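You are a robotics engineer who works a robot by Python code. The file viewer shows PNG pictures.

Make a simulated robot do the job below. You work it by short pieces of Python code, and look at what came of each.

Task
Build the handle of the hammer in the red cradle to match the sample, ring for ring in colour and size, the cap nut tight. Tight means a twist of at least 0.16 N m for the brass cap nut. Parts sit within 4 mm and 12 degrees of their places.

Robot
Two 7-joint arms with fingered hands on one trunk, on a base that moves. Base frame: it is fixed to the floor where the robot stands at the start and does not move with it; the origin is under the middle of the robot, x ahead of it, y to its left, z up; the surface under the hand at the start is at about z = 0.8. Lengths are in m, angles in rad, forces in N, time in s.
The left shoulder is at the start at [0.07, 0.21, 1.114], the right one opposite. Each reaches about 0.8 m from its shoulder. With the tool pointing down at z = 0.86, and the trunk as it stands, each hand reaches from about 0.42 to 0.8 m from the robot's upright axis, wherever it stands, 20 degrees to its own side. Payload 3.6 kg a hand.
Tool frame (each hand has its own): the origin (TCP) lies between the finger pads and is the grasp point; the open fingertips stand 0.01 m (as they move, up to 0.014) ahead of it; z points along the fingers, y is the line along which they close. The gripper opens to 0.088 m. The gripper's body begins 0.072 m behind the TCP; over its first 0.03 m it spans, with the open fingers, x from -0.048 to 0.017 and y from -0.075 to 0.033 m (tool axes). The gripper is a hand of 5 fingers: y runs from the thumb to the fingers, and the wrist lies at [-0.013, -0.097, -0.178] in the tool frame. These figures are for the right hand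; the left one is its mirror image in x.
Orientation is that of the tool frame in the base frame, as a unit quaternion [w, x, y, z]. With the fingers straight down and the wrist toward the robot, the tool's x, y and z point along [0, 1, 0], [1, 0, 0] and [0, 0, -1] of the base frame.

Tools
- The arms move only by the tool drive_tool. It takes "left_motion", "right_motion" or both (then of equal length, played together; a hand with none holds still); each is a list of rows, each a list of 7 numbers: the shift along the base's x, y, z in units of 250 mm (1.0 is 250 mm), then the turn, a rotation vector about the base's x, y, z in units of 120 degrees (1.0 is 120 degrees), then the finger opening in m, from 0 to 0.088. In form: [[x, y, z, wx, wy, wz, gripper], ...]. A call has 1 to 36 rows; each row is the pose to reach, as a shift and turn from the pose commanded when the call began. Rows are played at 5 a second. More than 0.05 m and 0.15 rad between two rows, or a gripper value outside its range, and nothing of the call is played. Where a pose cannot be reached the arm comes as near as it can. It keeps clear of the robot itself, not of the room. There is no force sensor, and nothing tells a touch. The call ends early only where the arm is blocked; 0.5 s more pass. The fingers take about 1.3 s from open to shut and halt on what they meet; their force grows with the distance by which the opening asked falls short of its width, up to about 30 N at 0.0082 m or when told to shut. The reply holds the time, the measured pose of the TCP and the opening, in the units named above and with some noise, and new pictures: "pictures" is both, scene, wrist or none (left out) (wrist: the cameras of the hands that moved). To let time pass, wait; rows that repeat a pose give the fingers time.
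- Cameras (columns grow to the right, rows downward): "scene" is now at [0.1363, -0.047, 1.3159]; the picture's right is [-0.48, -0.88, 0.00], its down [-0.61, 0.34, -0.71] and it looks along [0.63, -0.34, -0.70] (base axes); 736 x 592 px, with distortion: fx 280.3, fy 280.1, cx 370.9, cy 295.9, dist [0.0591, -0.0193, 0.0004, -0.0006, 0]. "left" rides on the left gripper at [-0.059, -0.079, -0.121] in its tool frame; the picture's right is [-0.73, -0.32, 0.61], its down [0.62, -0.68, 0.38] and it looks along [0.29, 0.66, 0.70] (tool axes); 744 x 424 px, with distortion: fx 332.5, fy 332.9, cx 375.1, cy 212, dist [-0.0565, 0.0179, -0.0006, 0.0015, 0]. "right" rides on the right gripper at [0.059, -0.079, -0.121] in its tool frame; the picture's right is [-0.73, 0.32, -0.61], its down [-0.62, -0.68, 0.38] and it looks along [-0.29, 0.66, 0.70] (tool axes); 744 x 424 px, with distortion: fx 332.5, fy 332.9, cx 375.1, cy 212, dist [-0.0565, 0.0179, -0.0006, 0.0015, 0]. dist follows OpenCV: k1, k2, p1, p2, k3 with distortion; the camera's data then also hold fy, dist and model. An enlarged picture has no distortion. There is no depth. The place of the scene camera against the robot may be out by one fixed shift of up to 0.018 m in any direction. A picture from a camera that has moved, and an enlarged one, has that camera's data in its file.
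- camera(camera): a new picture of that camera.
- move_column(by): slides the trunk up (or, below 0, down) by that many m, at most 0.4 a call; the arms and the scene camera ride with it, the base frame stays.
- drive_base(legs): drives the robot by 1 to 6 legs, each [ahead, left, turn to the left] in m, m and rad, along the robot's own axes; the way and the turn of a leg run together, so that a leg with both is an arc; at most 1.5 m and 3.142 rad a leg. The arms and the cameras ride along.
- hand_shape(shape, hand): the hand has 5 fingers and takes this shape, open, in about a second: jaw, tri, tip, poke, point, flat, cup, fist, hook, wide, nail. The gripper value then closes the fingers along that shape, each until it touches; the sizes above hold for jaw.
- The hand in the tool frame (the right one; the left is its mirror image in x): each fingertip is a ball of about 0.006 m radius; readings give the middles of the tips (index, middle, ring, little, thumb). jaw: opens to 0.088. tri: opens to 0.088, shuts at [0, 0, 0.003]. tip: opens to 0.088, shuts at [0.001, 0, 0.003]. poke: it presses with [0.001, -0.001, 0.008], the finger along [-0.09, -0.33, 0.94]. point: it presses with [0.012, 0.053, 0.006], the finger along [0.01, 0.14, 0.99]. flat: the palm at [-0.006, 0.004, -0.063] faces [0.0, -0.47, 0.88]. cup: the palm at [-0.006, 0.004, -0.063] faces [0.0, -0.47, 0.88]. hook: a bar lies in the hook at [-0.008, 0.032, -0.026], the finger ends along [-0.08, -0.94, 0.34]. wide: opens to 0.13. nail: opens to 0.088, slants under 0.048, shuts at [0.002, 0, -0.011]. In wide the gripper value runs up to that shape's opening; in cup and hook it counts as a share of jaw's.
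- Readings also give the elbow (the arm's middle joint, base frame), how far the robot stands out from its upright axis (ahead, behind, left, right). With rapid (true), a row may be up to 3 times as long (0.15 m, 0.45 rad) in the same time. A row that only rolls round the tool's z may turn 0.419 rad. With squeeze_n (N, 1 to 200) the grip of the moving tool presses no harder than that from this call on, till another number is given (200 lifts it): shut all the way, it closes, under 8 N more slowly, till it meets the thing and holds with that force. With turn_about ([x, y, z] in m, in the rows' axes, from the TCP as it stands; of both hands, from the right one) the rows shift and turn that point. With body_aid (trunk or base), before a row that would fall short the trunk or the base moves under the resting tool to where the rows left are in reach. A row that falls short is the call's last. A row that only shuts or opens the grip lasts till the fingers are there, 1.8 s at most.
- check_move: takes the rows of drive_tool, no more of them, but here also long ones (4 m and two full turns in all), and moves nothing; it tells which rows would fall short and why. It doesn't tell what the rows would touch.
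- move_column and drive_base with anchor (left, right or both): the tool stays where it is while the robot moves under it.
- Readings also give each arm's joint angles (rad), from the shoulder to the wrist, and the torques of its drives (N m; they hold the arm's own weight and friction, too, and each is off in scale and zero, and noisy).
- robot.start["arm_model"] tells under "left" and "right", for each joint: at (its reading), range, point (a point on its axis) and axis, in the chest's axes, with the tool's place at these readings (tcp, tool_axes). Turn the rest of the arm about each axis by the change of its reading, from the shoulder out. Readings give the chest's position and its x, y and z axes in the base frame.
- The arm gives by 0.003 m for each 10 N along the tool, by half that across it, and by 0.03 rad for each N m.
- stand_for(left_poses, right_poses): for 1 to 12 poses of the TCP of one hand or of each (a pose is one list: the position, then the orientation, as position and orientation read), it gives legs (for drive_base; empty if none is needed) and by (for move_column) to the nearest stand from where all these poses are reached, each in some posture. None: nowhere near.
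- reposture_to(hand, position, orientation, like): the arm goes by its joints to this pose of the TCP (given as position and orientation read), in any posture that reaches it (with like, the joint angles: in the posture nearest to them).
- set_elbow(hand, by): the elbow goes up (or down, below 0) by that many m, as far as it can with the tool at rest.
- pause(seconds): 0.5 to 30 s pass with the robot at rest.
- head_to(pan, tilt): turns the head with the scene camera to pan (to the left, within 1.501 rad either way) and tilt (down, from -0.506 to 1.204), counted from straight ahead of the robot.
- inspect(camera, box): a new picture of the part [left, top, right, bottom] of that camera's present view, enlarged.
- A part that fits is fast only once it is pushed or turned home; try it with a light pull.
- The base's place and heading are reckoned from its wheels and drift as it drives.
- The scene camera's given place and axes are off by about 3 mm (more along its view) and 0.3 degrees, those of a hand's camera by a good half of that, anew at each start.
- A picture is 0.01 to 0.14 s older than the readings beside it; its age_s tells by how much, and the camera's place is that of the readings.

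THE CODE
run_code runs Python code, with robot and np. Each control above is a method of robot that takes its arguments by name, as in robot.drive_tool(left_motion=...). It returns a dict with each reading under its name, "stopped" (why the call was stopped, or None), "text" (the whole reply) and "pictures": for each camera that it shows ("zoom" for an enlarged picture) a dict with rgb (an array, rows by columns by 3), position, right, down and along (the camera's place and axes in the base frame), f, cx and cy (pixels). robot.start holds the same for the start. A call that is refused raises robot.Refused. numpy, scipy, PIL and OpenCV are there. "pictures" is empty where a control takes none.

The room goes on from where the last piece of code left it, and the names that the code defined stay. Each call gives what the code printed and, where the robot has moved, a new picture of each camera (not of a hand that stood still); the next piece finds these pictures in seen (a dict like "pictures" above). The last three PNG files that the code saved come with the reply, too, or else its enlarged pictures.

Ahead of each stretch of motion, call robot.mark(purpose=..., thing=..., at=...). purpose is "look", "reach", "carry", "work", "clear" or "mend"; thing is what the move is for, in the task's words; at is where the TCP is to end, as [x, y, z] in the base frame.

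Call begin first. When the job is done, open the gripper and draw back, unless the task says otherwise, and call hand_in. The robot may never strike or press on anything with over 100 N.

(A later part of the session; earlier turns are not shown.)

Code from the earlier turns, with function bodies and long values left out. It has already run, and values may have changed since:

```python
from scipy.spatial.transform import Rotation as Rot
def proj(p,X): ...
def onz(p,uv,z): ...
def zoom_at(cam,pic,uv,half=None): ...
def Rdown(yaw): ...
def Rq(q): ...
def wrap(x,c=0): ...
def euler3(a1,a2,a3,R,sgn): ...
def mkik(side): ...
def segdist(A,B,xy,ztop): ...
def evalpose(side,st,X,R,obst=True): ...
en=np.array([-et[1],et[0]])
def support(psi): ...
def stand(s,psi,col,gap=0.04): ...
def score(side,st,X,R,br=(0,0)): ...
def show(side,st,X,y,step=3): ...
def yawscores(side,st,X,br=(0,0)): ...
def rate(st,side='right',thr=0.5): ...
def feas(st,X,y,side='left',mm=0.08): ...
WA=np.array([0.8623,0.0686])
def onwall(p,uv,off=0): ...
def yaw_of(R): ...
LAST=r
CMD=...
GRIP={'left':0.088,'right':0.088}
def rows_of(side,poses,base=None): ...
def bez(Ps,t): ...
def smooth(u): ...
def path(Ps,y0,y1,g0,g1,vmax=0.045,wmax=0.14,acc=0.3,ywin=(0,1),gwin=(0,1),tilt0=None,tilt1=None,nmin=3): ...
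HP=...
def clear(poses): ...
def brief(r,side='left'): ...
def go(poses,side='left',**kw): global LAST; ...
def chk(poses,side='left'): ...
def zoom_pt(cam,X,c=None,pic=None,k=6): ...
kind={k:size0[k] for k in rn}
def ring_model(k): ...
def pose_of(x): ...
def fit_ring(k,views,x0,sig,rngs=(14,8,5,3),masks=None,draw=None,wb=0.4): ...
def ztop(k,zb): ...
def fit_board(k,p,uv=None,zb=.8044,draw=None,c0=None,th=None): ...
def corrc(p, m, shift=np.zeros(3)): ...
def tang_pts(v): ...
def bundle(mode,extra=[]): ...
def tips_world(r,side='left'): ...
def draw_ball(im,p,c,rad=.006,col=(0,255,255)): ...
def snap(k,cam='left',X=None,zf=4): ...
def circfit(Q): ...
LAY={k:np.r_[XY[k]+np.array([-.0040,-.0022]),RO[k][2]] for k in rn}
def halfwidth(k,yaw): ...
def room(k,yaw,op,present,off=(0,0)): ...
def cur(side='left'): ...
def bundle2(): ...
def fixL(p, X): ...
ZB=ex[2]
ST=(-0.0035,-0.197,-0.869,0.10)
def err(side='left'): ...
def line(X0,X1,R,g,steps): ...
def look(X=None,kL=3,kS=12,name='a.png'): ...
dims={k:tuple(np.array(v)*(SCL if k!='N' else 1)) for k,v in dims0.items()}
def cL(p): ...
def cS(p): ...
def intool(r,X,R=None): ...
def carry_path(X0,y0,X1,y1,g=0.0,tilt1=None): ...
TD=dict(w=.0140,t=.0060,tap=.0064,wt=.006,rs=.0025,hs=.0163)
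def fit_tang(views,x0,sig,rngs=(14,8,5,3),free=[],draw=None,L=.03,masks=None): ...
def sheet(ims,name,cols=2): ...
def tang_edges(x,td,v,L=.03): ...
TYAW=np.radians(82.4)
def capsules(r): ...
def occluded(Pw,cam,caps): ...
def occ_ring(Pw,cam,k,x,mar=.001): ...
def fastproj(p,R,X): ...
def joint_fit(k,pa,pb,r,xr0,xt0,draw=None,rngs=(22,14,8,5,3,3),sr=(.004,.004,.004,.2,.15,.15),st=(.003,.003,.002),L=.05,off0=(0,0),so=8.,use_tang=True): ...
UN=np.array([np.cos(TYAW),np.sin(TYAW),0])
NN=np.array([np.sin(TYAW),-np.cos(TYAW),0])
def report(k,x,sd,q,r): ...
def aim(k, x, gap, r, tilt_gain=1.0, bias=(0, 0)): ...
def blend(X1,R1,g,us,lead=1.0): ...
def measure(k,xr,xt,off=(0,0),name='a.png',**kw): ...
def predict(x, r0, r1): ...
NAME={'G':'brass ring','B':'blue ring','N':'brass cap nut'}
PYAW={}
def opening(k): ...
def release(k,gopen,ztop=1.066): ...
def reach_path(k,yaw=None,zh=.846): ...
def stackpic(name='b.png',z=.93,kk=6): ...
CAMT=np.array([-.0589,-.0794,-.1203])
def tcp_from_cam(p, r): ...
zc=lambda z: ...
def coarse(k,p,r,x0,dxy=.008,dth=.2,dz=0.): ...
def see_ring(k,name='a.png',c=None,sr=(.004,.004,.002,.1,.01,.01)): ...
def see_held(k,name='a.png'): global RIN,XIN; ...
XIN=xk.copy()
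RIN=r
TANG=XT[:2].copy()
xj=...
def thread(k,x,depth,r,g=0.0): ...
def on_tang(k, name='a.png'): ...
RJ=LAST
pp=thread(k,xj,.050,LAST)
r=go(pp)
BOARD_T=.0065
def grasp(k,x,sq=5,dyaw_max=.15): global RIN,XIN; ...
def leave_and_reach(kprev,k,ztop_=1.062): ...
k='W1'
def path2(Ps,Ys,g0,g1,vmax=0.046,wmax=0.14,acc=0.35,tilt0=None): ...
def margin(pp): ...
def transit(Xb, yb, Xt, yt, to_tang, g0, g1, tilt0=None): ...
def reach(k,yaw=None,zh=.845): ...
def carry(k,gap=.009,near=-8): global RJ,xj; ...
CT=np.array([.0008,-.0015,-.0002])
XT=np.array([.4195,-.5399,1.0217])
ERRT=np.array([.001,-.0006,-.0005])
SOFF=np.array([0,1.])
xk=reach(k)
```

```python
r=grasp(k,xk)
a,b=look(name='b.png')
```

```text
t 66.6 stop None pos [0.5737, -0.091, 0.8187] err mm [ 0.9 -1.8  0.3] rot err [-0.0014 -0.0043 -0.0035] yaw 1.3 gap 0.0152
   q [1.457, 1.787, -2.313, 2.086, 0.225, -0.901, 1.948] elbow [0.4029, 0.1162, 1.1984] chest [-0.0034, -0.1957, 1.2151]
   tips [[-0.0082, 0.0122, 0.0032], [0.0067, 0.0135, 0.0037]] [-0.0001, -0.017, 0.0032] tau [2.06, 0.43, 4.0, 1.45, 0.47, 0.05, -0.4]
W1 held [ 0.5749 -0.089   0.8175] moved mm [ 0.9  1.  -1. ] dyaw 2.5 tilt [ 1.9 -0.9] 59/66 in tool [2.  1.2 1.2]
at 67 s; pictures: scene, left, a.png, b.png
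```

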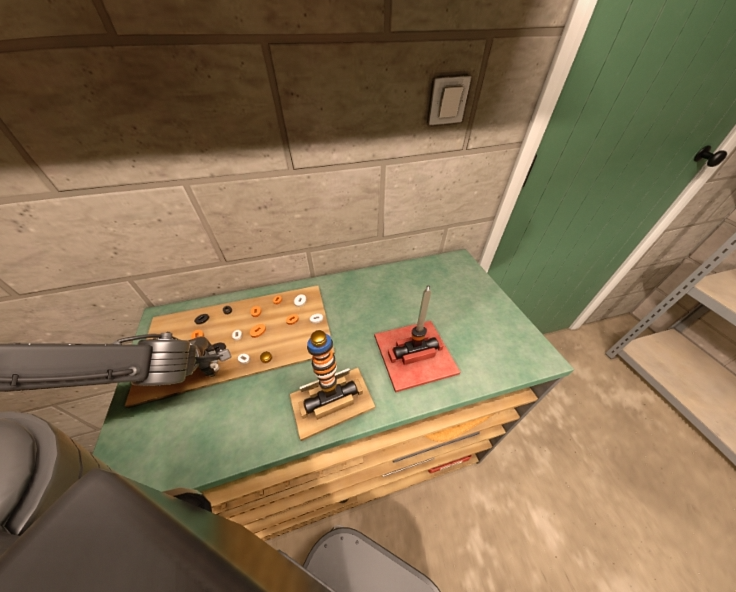

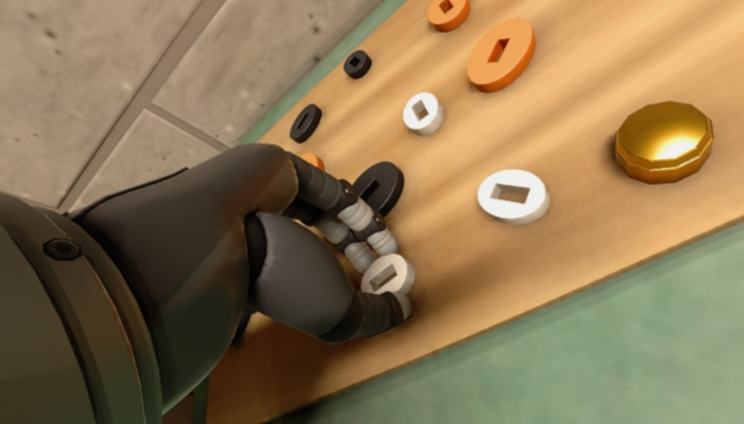

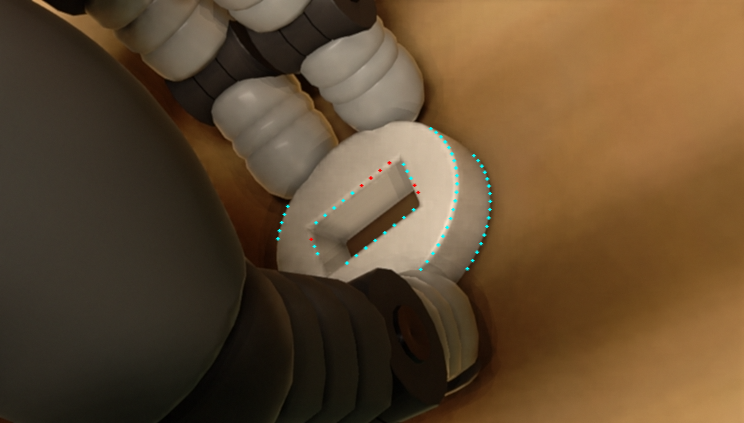

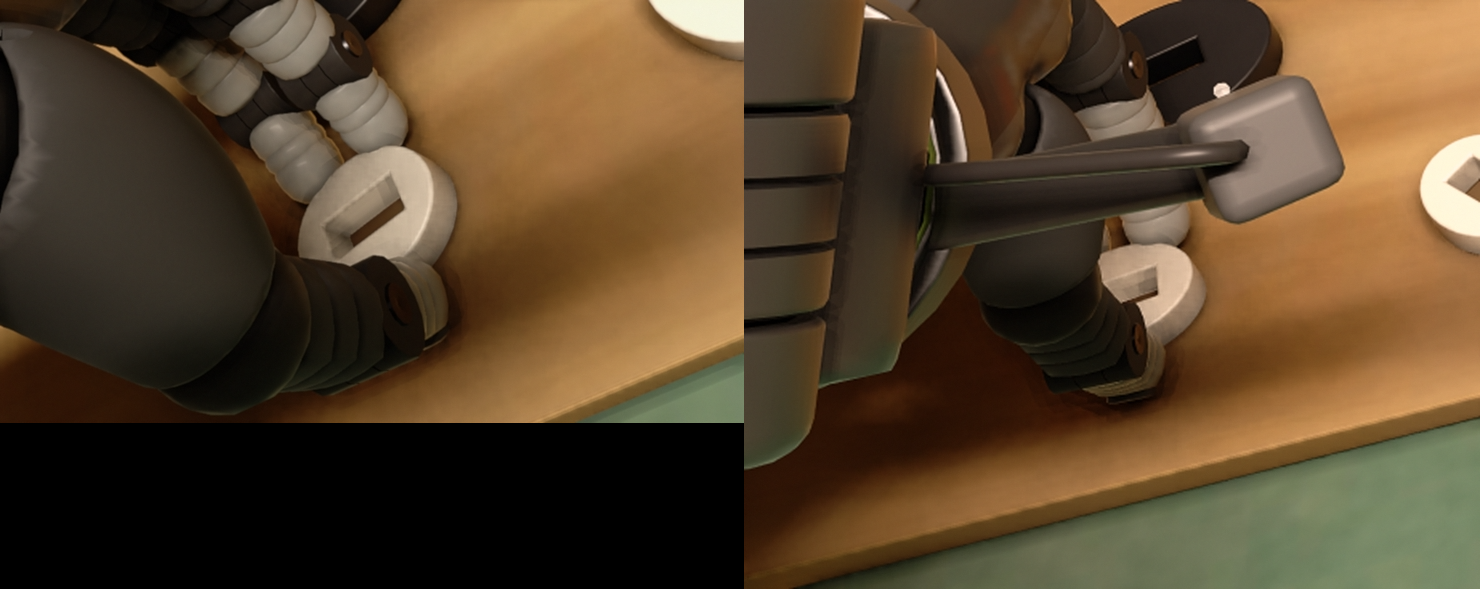

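```python
def lift(k):
    X0,R0=CMD['left']; robot.mark(purpose='carry',thing=NAME[k],at=[*map(float,TANG),1.0])
    r=go([(X0+[0,0,.006],R0,0),(X0+[0,0,.018],R0,0)]); print('   tips',r['left_fingertips'][:2],r['left_fingertips'][4])
    see_held(k,'c.png'); pic=robot.camera(camera='left')['pictures']['left']
    ct=Rq(r['left_orientation']).T@(XIN[:3]-tcp_from_cam(pic,r)); tl=np.degrees(np.linalg.norm(XIN[4:6])); print('   ct',(ct*1e3).round(1),'tilt %.1f'%tl)
    return ct,(ct[2]+dims[kind[k]][2]<.0105 and tl<7 and r['left_finger_gap']>2*dims[kind[k]][1]-.0125)
def carry(k,ct,gap=.009,near=-8):
    global xj,RJ
    X0,y0=cur(); y0=wrap(y0,-1.0); R0=CMD['left'][1]; h=dims[kind[k]][2]
    y1=np.radians(near)+wrap(2*(y0+TYAW-XIN[3]-np.radians(near)))/2+YAWC
    X1=XT+[0,0,TD['hs']+gap+h]-Rdown(y1)@ct-ERRT
    pp=transit(X0,y0,X1,y1,True,0,0)
    if pp is None: return None
    r=go(pp); print('   tips',r['left_fingertips'][:2],r['left_fingertips'][4])
    xp=predict(XIN,RIN,r); xp[:3]=np.array(r['left_position'])+Rq(r['left_orientation'])@ct
    a=zoom_pt('left',xp[:3],None,None,4); xp=coarse(k,cL(a),r,xp,.005)
    xj=measure(k,xp,XT,SOFF,st=(.002,.002,.0012),sr=(.003,.003,.002,.15,.2,.2)); RJ=r
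    return xj
YAWC=0.0
ct,ok=lift(k); print(ok)
if ok: xj=carry(k,ct)
```

```text
t 67.6 stop None pos [0.5751, -0.0917, 0.8346] err mm [ 2.3 -2.5 -1.8] rot err [ 0.     -0.0028 -0.0035] yaw 1.3 gap 0.016
   q [1.363, 1.824, -2.176, 2.129, 0.276, -0.913, 1.895] elbow [0.3992, 0.1229, 1.2078] chest [-0.0025, -0.1964, 1.2133]
   tips [[-0.0072, 0.0129, 0.0046], [0.0083, 0.0129, 0.0036]] [-0.0005, -0.0156, 0.0017]
W1 held [ 0.5763 -0.0907  0.8331] moved mm [-0.  -1.  -0.2] dyaw 2.1 tilt [3.5 0.6] 54/62 in tool [1.  1.2 1.5]
   ct [1.9 1.2 1.7] tilt 3.5
True
transit 17 (0.1, 30, -0.08) margin 0.19 arm clear 0.117 hand clear [0.074 0.049]
t 72.3 stop None pos [0.4171, -0.5412, 1.0559] err mm [ 0.2 -0.3 -1.2] rot err [ 0.      0.     -0.0064] yaw -12.3 gap 0.0148
   q [2.154, 0.325, -2.218, 1.834, 1.417, -1.326, 2.103] elbow [0.4281, -0.2647, 1.3642] chest [-0.0027, -0.1987, 1.2146]
   tips [[-0.0072, 0.0129, 0.0046], [0.0083, 0.0129, 0.0036]] [0.0008, -0.0163, 0.0034]
W1 bottom-tang: long 0.11 narrow -2.84 mm, over stud top 10.5 mm; dyaw -3.0 tilt [1.7 1.5] sd [0.16 0.09 0.21] ['56/72', '53/53', '57/62', '73/78']
   tang [ 0.4198 -0.5401  1.0214] scene off [0.9 1.2] ring in tool [ 1.4 -0.2 -0.2]
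at 72 s; pictures: scene, left, c.png, a.png
```

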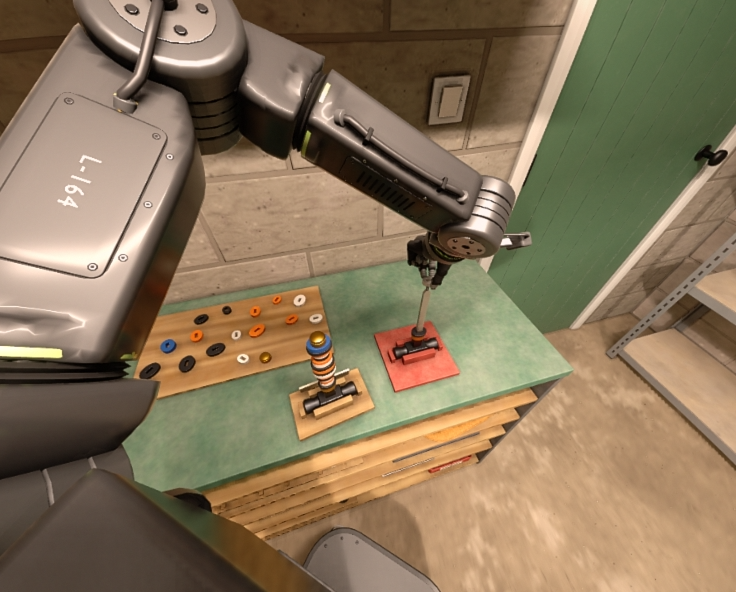

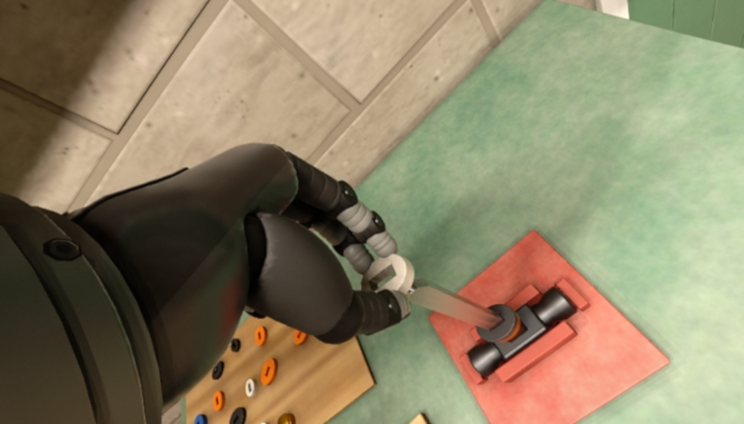

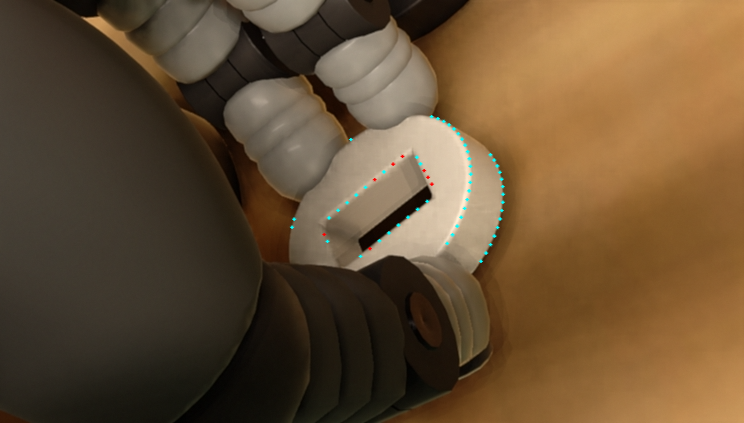

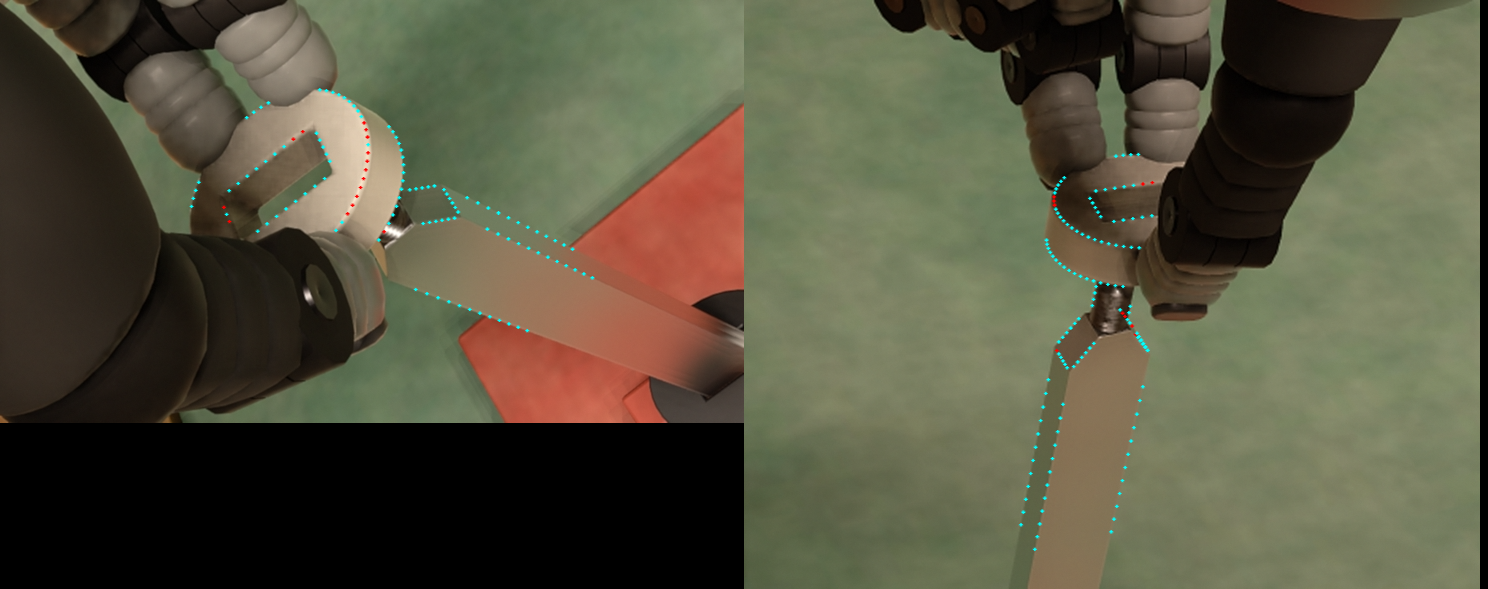

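```python
def offs(k,x):
    c,R=pose_of(x); d=c-dims[kind[k]][2]*R[:,2]-x[6:9]; return d@UN,d@NN,d[2]-TD['hs'],np.degrees(wrap(2*(x[3]-TYAW))/2),np.degrees(np.linalg.norm(x[4:6]))
def place(k,depth=.050):
    global xj,RJ
    for i in range(3):
        lo,na,gp,dy,tl=offs(k,xj); lim=.0009 if i==0 else .0012
        if abs(na)<lim and abs(lo)<.002 and abs(dy)<2.6 and tl<6.5: break
        if i==2: print('not aligned'); return False
        X1,R1=aim(k,xj,.0025,RJ,0 if tl<5 else (tl-3)/tl); r=go(blend(X1,R1,0,[.45,.85,1],1.3))
        xj=measure(k,predict(xj,RJ,r),xj[6:9],xj[9:],name='b.png',st=(.0015,.0015,.0007)); RJ=r
    pp=thread(k,xj,depth,RJ); r=go(pp); print('   tips',r['left_fingertips'][:2],r['left_fingertips'][4],'dtau',np.array(r['left_joint torques'])-RJ['left_joint torques'])
    xo=on_tang(k); lo,na,gp,dy,tl=offs(k,xo)
    return abs(na)<.0015 and abs(lo)<.002 and abs(gp+depth)<.006 and tl<10
ok=place(k); print(ok)
```

```text
t 73.3 stop None pos [0.4194, -0.5441, 1.0483] err mm [-0.4 -2.7 -0.7] rot err [ 0.      0.     -0.0042] yaw -9.2 gap 0.0148
   q [2.173, 0.276, -2.278, 1.805, 1.468, -1.292, 2.145] elbow [0.4154, -0.2719, 1.3689] chest [-0.0028, -0.1988, 1.2142]
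W1 bottom-tang: long -0.77 narrow -0.16 mm, over stud top 3.3 mm; dyaw -0.1 tilt [2.1 4.4] sd [0.19 0.1  0.22] ['49/65', '47/47', '58/71', '68/72']
   tang [ 0.4198 -0.54    1.0212] scene off [1.5 0.1] ring in tool [ 3.2  0.3 -0.4]
t 75.6 stop None pos [0.4196, -0.5407, 0.9943] err mm [-0.4 -0.1 -1.4] rot err [ 0.0015  0.0013 -0.0057] yaw -9.2 gap 0.0166
   q [2.073, 0.241, -2.334, 1.799, 1.372, -1.237, 2.243] elbow [0.4184, -0.2912, 1.3398] chest [-0.0032, -0.1977, 1.2143]
   tips [[-0.0075, 0.0125, 0.0033], [0.0067, 0.0135, 0.0028]] [0.0007, -0.0161, 0.0019] dtau [ 0.3   1.08 -0.29  0.61 -0.14 -0.08 -0.02]
W1 bottom-tang: long 0.40 narrow -1.11 mm, over stud top -50.2 mm; dyaw 3.5 tilt [ 3.5 10.5] sd [0.27 0.14 0.4 ] ['47/71', '57/63', '40/60', '57/64']
   tang [ 0.4209 -0.5399  1.0216] scene off [4.4 3.7] ring in tool [ 1.1  1.5 -1.2]
False
at 76 s; pictures: scene, left, b.png, a.png
```

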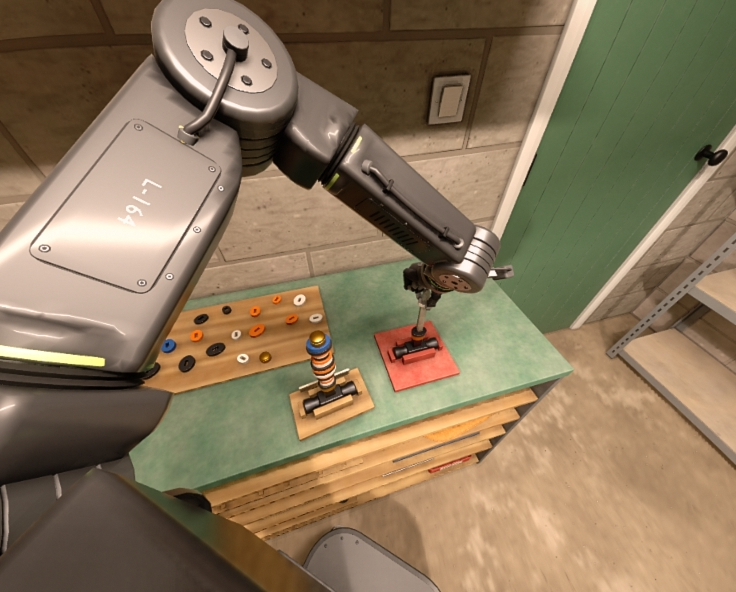

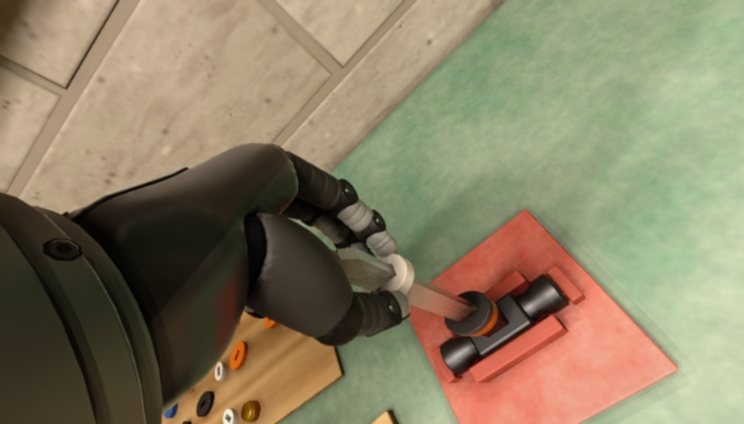

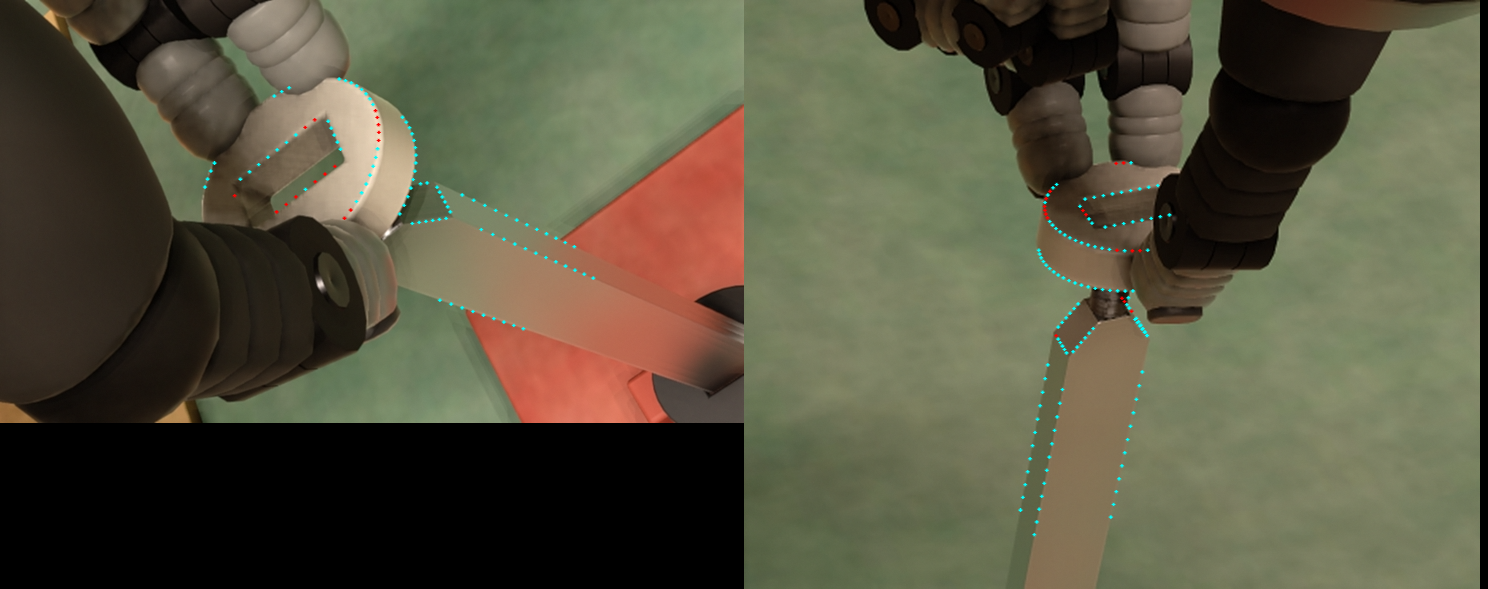

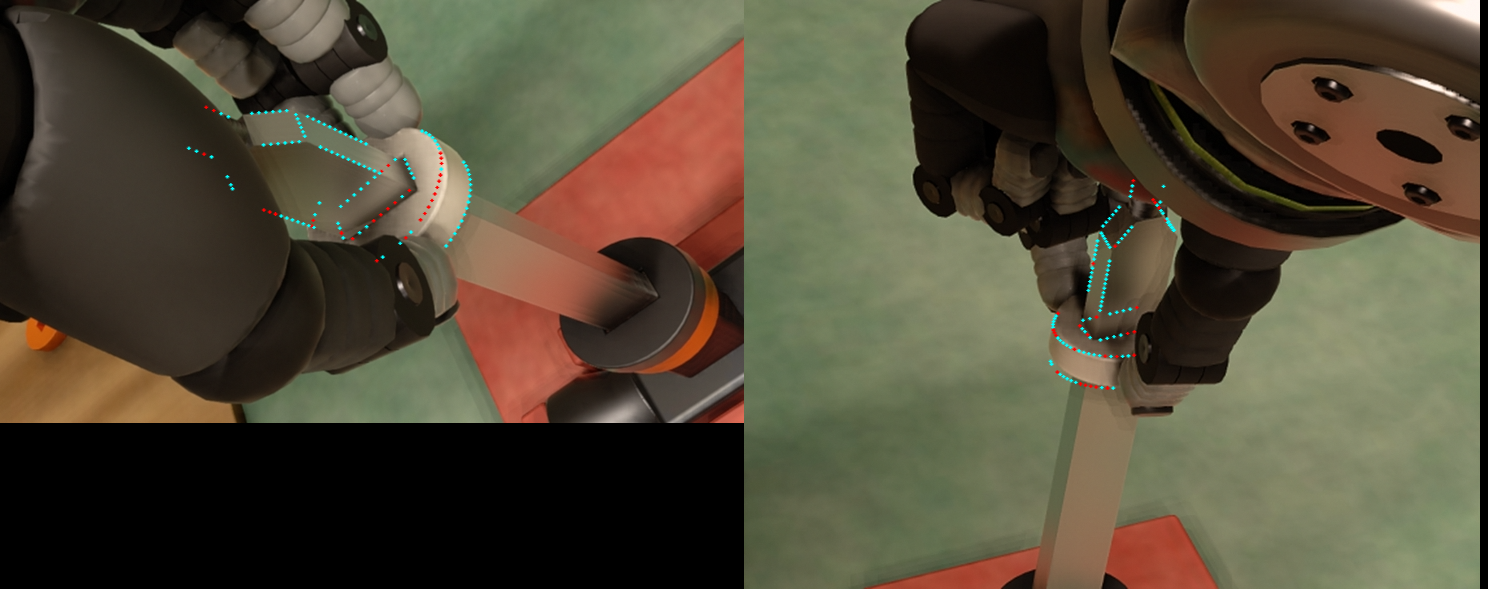

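```python
def nextring(kprev,k,ztop_=1.060):
    release(kprev,opening(kprev),ztop_); return reach(k)
k='O4'; xk=nextring('W1',k)
```

```text
t 78.4 stop None pos [0.4213, -0.5422, 1.0595] err mm [ 1.3 -1.6 -0.5] rot err [ 0.      0.     -0.0057] yaw -9.2 gap 0.0334
   q [2.22, 0.265, -2.299, 1.803, 1.511, -1.271, 2.122] elbow [0.4096, -0.2679, 1.3798] chest [-0.0041, -0.1985, 1.2137]
transit 19 (0.15, 45, -0.08) margin 0.15 arm clear 0.139 hand clear [0.13  0.028]
t 83.3 stop None pos [0.7301, -0.2711, 0.8455] err mm [ 0.1 -2.3  0.5] rot err [-0.0019 -0.0057 -0.0056] yaw 53.2 gap 0.0334
   q [1.494, 0.846, -2.185, 1.07, 1.26, -1.288, 2.224] elbow [0.5068, -0.1464, 1.1803] chest [-0.0016, -0.1973, 1.2159]
O4 seen [ 0.7304 -0.2664  0.8186] vs plan mm [ 0.4  2.4 -0.8] dyaw 0.4 tilt [0.  0.1] 105/113 in tool [ 2.8  3.9 26.9]
at 83 s; pictures: scene, left, a.png, b.png
```

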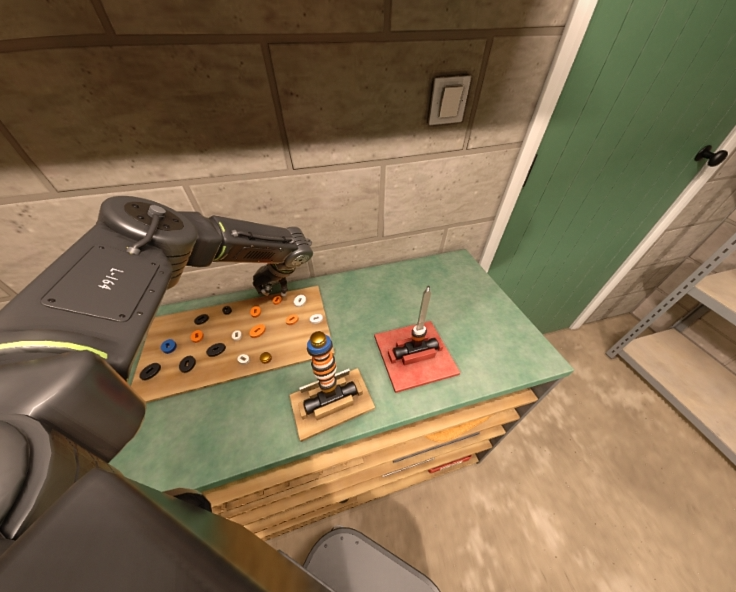

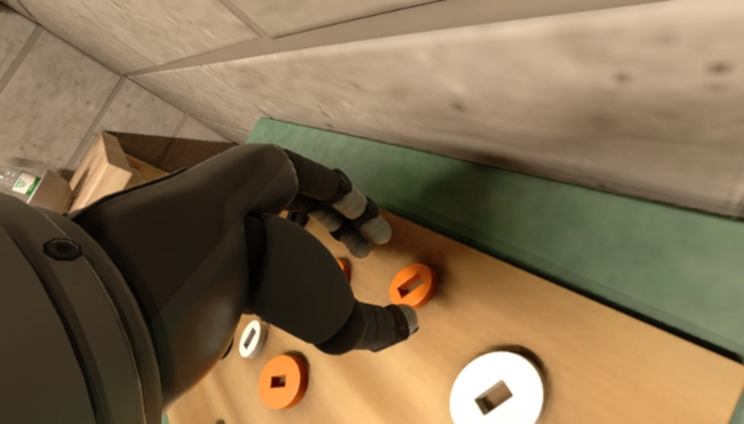

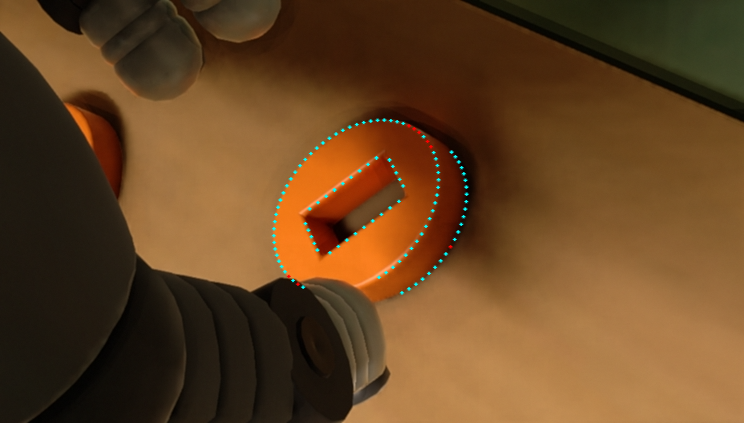

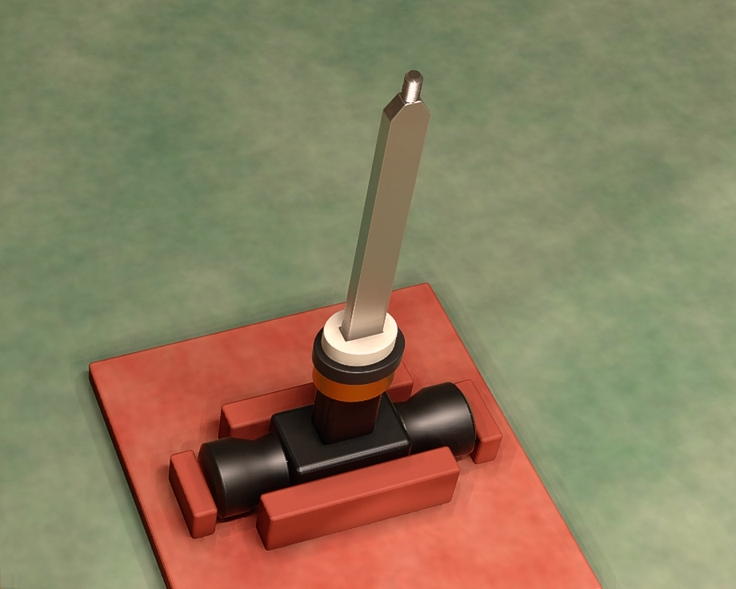

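```python
pw=cL(robot.camera(camera='left')['pictures']['left']); Wp=onz(pw,[(263,118),(420,151),(600,190),(740,217)],ZB-.006); print(Wp,(Wp[:,:2]-WA)@en)
WOFF=float(np.mean((Wp[1:,:2]-WA)@en))
def wallclear(poses):
    return min(np.min(WOFF-((X+HP[:,:3]@R.T)[:,:2]-WA)@en-HP[:,3]) for X,R,g in poses)
print({k_:round(wallclear([(np.r_[LAY[k_][:2],.82],Rdown(np.radians(PYAW[k_])),0)]),3) for k_ in ['K4','K5','O2','O4','W4','O1','B']})
_clear=clear
def clear(poses):
    c=_clear(poses); 
    if wallclear(poses)<min(.03,wallclear(poses[:1])-.002,wallclear(poses[-1:])-.002): c[0]=-1
    return c
def fixct(k,ct):
    # single-view depth is weak: slide along the sight line to the usual grip height
    cam=CAMT+np.array([-.002,-.003,-.003]); z=.65*(-.0003+.00787-dims[kind[k]][2])+.35*(ct[2]-.0005); return ct+(ct-cam)*(z-ct[2])/(ct[2]-cam[2])
def pick_and_carry(k,x):
    grasp(k,x); ct,ok=lift(k)
    if not ok: print('check the hold'); return None
    return carry(k,fixct(k,ct))
ERRT=np.array([.0003,-.0006,-.0005])
xj=pick_and_carry(k,xk)
```

```text
[[ 0.8541  0.0542  0.8055]
 [ 0.8182 -0.2238  0.8055]
 [ 0.804  -0.3365  0.8055]
 [ 0.7995 -0.3827  0.8055]] [-0.006  -0.0024 -0.0006  0.0015]
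{'K4': np.float64(0.037), 'K5': np.float64(0.018), 'O2': np.float64(0.051), 'O4': np.float64(0.036), 'W4': np.float64(0.052), 'O1': np.float64(0.099), 'B': np.float64(0.106)}
t 85.3 stop None pos [0.7293, -0.2684, 0.8177] err mm [-1.2 -3.5  1.2] rot err [-0.0069 -0.002  -0.0062] yaw 53.9 gap 0.0179
   q [1.412, 0.806, -2.164, 0.977, 1.272, -1.239, 2.22] elbow [0.5041, -0.1528, 1.1672] chest [-0.0044, -0.1982, 1.2159]
   tips [[-0.0082, 0.0153, 0.0037], [0.0075, 0.0138, 0.0036]] [-0.0001, -0.0195, 0.0034] tau [13.04, 2.64, 2.95, -1.03, 0.24, -0.35, -0.41]
O4 held [ 0.7291 -0.2684  0.8176] moved mm [-1.3 -2.  -1. ] dyaw 3.2 tilt [1.6 1.3] 78/96 in tool [ 0.2 -0.1  0.1]
t 86.4 stop None pos [0.7319, -0.2659, 0.8335] err mm [ 1.4 -1.  -1. ] rot err [-0.0012 -0.0038 -0.0043] yaw 54.0 gap 0.0138
   q [1.452, 0.838, -2.161, 1.03, 1.257, -1.276, 2.22] elbow [0.5056, -0.1453, 1.1752] chest [-0.0021, -0.1977, 1.2156]
   tips [[-0.0067, 0.0115, 0.0039], [0.007, 0.0104, 0.0038]] [-0.0004, -0.017, 0.0034]
O4 held [ 0.7315 -0.2664  0.8339] moved mm [-0.2 -0.5  0.4] dyaw -2.3 tilt [-1.3  1.8] 55/67 in tool [ 0.  -0.6 -0.4]
   ct [-0.  -1.1  0.8] tilt 2.2
transit 18 (0.05, 45, -0.08) margin 0.15 arm clear 0.131 hand clear [0.121 0.047]
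t 91.2 stop None pos [0.4211, -0.5398, 1.0528] err mm [ 0.2 -0.7 -2.5] rot err [-0.0028  0.0002 -0.0057] yaw -8.6 gap 0.0137
   q [2.227, 0.248, -2.33, 1.808, 1.517, -1.244, 2.149] elbow [0.4038, -0.2703, 1.3847] chest [-0.0036, -0.1992, 1.2133]
   tips [[-0.0067, 0.0115, 0.0039], [0.007, 0.0104, 0.0038]] [-0.0004, -0.017, 0.0034]
O4 bottom-tang: long -0.78 narrow 0.02 mm, over stud top 8.4 mm; dyaw -0.1 tilt [1.1 3.9] sd [0.16 0.09 0.22] ['66/76', '53/53', '51/57', '73/76']
   tang [ 0.4199 -0.5401  1.0216] scene off [1.7 1.3] ring in tool [-1.3 -0.6 -1.3]
at 91 s; pictures: scene, left, c.png, a.png
```

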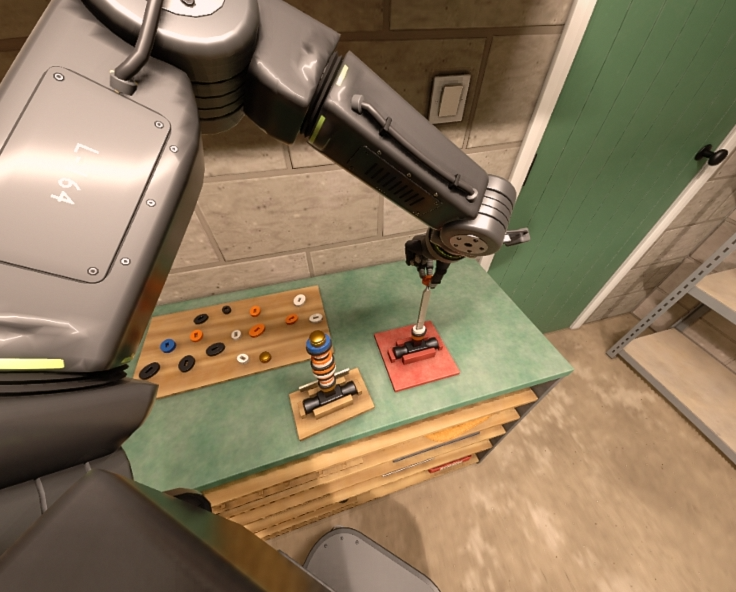

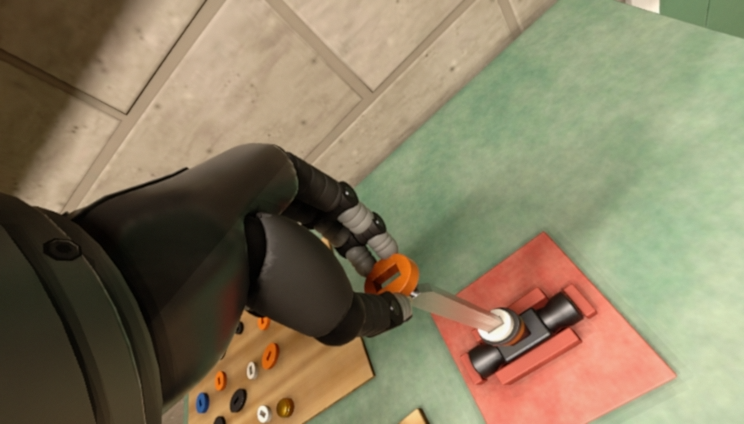

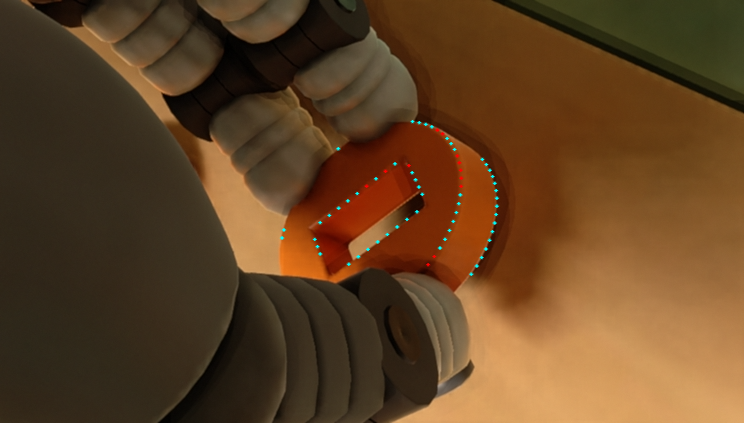

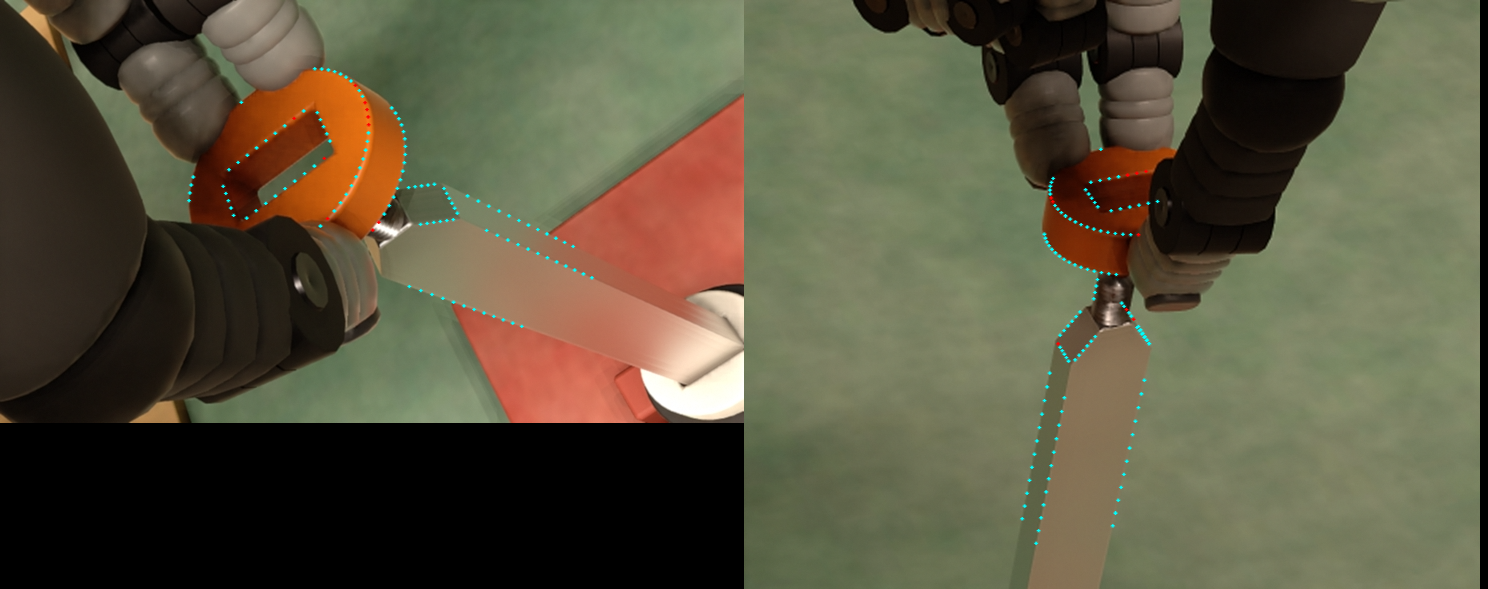

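```python
def place(k,depth=.050):
    global xj,RJ
    for i in range(3):
        lo,na,gp,dy,tl=offs(k,xj); lim=.0010 if i==0 else .0012
        if abs(na)<lim and abs(lo)<.002 and abs(dy)<2.6 and tl<6.5: break
        if i==2: print('not aligned'); return False
        X1,R1=aim(k,xj,.0025,RJ,0 if tl<5 else (tl-3)/tl); r=go(blend(X1,R1,0,[.45,.85,1],1.3))
        xj=measure(k,predict(xj,RJ,r),xj[6:9],xj[9:],name='b.png',st=(.0015,.0015,.0007)); RJ=r
    pp=thread(k,xj,depth,RJ); r=go(pp); print('   tips',r['left_fingertips'][:2],r['left_fingertips'][4],'dtau',np.array(r['left_joint torques'])-RJ['left_joint torques'])
    xo=on_tang(k,'c.png'); lo,na,gp,dy,tl=offs(k,xo)
    return abs(na)<.002 and abs(lo)<.002 and abs(gp+depth)<.005 and tl<14 and abs(r['left_finger_gap']-RJ['left_finger_gap'])<.004
ok=place(k); print(ok)
if ok: kp,k=k,'W3'; xk=nextring(kp,k)
```

```text
t 93.5 stop None pos [0.421, -0.5402, 0.9955] err mm [ 0.  -1.9 -1.4] rot err [-0.0028  0.0002 -0.0042] yaw -8.4 gap 0.0137
   q [2.103, 0.223, -2.368, 1.806, 1.396, -1.206, 2.262] elbow [0.4131, -0.2939, 1.3492] chest [-0.0035, -0.1994, 1.2137]
   tips [[-0.0067, 0.0115, 0.0039], [0.007, 0.0104, 0.0038]] [-0.0004, -0.017, 0.0034] dtau [-0.33 -0.01  0.12  0.75  0.08 -0.18  0.03]
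O4 bottom-tang: long 0.29 narrow -0.27 mm, over stud top -49.1 mm; dyaw 0.1 tilt [0.5 4.2] sd [0.22 0.13 0.34] ['50/64', '47/53', '51/59', '48/61']
   tang [ 0.4196 -0.5402  1.0212] scene off [ 0.7 -0.4] ring in tool [ 0.1 -1.1 -0.7]
True
t 96.1 stop None pos [0.4216, -0.5407, 1.0582] err mm [ 0.6 -2.4 -1.8] rot err [-0.0028  0.0002 -0.007 ] yaw -8.6 gap 0.0307
   q [2.213, 0.279, -2.293, 1.813, 1.499, -1.285, 2.138] elbow [0.4135, -0.2664, 1.3795] chest [-0.0037, -0.1991, 1.2136]
transit 14 (0, 0, -0.08) margin 0.18 arm clear 0.096 hand clear [0.048 0.03 ]
t 100.0 stop None pos [0.5685, -0.1627, 0.8434] err mm [-0.2 -2.7 -1.6] rot err [-0.0038 -0.0013 -0.0062] yaw -53.7 gap 0.0307
   q [1.621, 1.847, -2.286, 1.995, 0.909, -0.358, 0.466] elbow [0.3945, 0.1278, 1.1922] chest [-0.0032, -0.1954, 1.2139]
W3 seen [ 0.5701 -0.1604  0.819 ] vs plan mm [ 1.4 -0.4 -0.4] dyaw 2.9 tilt [ 0. -0.] 81/101 in tool [ 2.7 -1.  24.4]
at 100 s; pictures: scene, left, c.png, a.png, b.png
```

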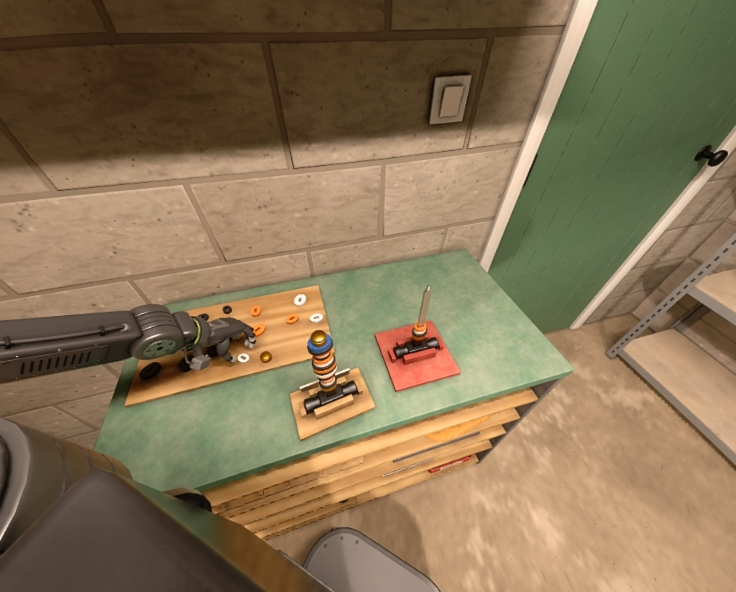

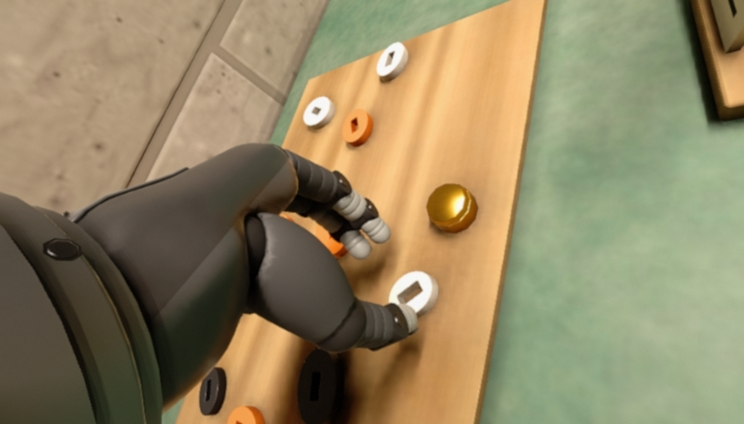

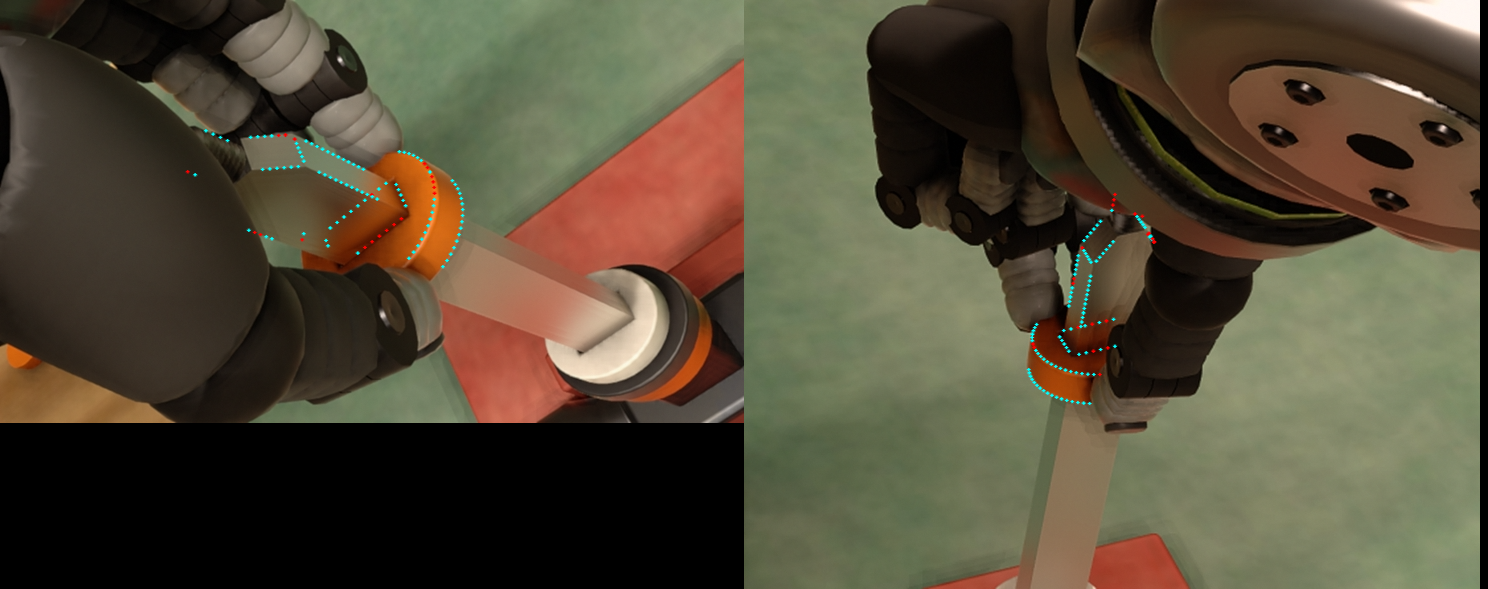

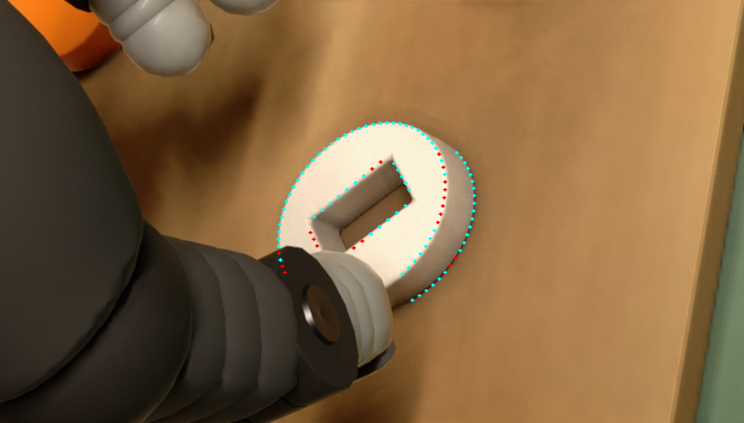

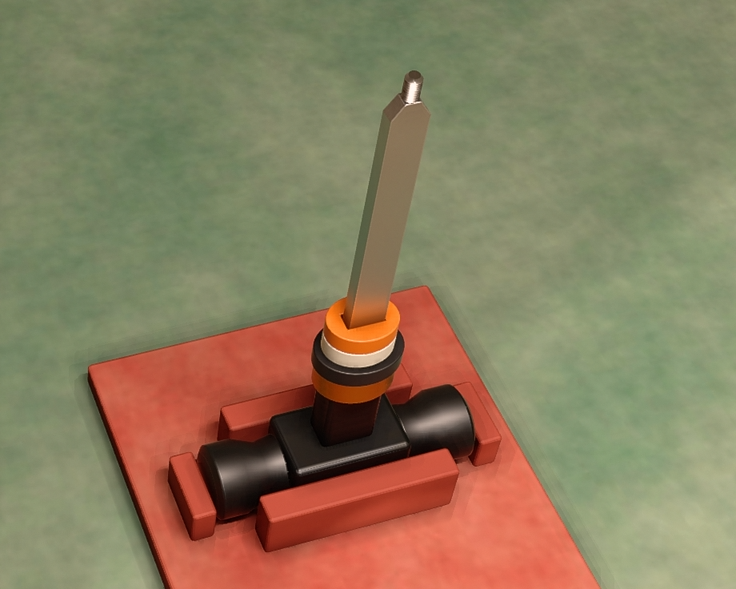

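```python
def reach(k,yaw=None,zh=.845):
    X0,y0=cur(); y0=wrap(y0,-1.0); tl=Rot.from_matrix(Rdown(y0).T@CMD['left'][1]).as_rotvec()
    pp=transit(np.r_[LAY[k][:2]+[.0005,.003],zh],np.radians(PYAW[k] if yaw is None else yaw),X0,y0,False,GRIP['left'],opening(k),tl)
    if pp is None: return None
    robot.mark(purpose='reach',thing=NAME[k],at=[*map(float,LAY[k][:2]),0.819])
    go(pp); x,p=see_ring(k); stackpic(); return x
ERRT=np.array([.0002,-.0009,-.0008])
xj=pick_and_carry(k,xk)
```

```text
t 102.2 stop None pos [0.5691, -0.1588, 0.8177] err mm [-1.  -1.8 -1.1] rot err [-0.0051  0.0024 -0.0005] yaw -50.1 gap 0.0134
   q [1.707, 1.792, -2.457, 1.941, 0.628, -0.314, 0.794] elbow [0.4035, 0.1129, 1.1884] chest [-0.0035, -0.1959, 1.2169]
   tips [[-0.0081, 0.0141, 0.0037], [0.0069, 0.0146, 0.0044]] [0.0003, -0.0157, 0.0028] tau [2.1, -1.76, 4.3, 1.25, 0.53, -0.09, -0.43]
W3 held [ 0.5719 -0.1607  0.8176] moved mm [ 1.7 -0.3 -1.3] dyaw -0.9 tilt [-1.5 -2. ] 65/78 in tool [0.9 3.3 0.1]
t 103.2 stop None pos [0.5704, -0.1573, 0.8341] err mm [ 0.3 -0.3 -2.7] rot err [ 0.0012  0.0026 -0.0024] yaw -50.2 gap 0.0135
   q [1.494, 1.806, -2.224, 1.986, 0.698, -0.328, 0.756] elbow [0.403, 0.1208, 1.1972] chest [-0.0025, -0.196, 1.2123]
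   tips [[-0.0081, 0.0141, 0.0037], [0.0085, 0.0139, 0.0038]] [0.0005, -0.0156, 0.0028]
W3 held [ 0.5702 -0.1609  0.8329] moved mm [-2.9 -1.7 -1.1] dyaw 3.3 tilt [ 0.7 -0. ] 72/83 in tool [-2.4  2.7  1.2]
   ct [-0.6  1.9  1.8] tilt 0.7
transit 15 (0, 0, -0.08) margin 0.17 arm clear 0.088 hand clear [0.039 0.048]
t 107.6 stop None pos [0.4194, -0.5396, 1.0535] err mm [ 0.7 -2.  -2.4] rot err [-0.0033 -0.0054 -0.0039] yaw -9.7 gap 0.0125
   q [2.192, 0.29, -2.276, 1.833, 1.459, -1.293, 2.147] elbow [0.4165, -0.2676, 1.3749] chest [-0.0032, -0.1983, 1.2136]
   tips [[-0.007, 0.0138, 0.004], [0.0079, 0.0134, 0.0041]] [0.0005, -0.0156, 0.0028]
W3 bottom-tang: long 0.80 narrow -0.60 mm, over stud top 8.1 mm; dyaw -1.3 tilt [0.3 2.1] sd [0.17 0.09 0.22] ['58/75', '56/56', '54/60', '68/69']
   tang [ 0.4209 -0.5408  1.0214] scene off [0.8 6. ] ring in tool [-0.2  1.4 -0.2]
at 108 s; pictures: scene, left, c.png, a.png
```

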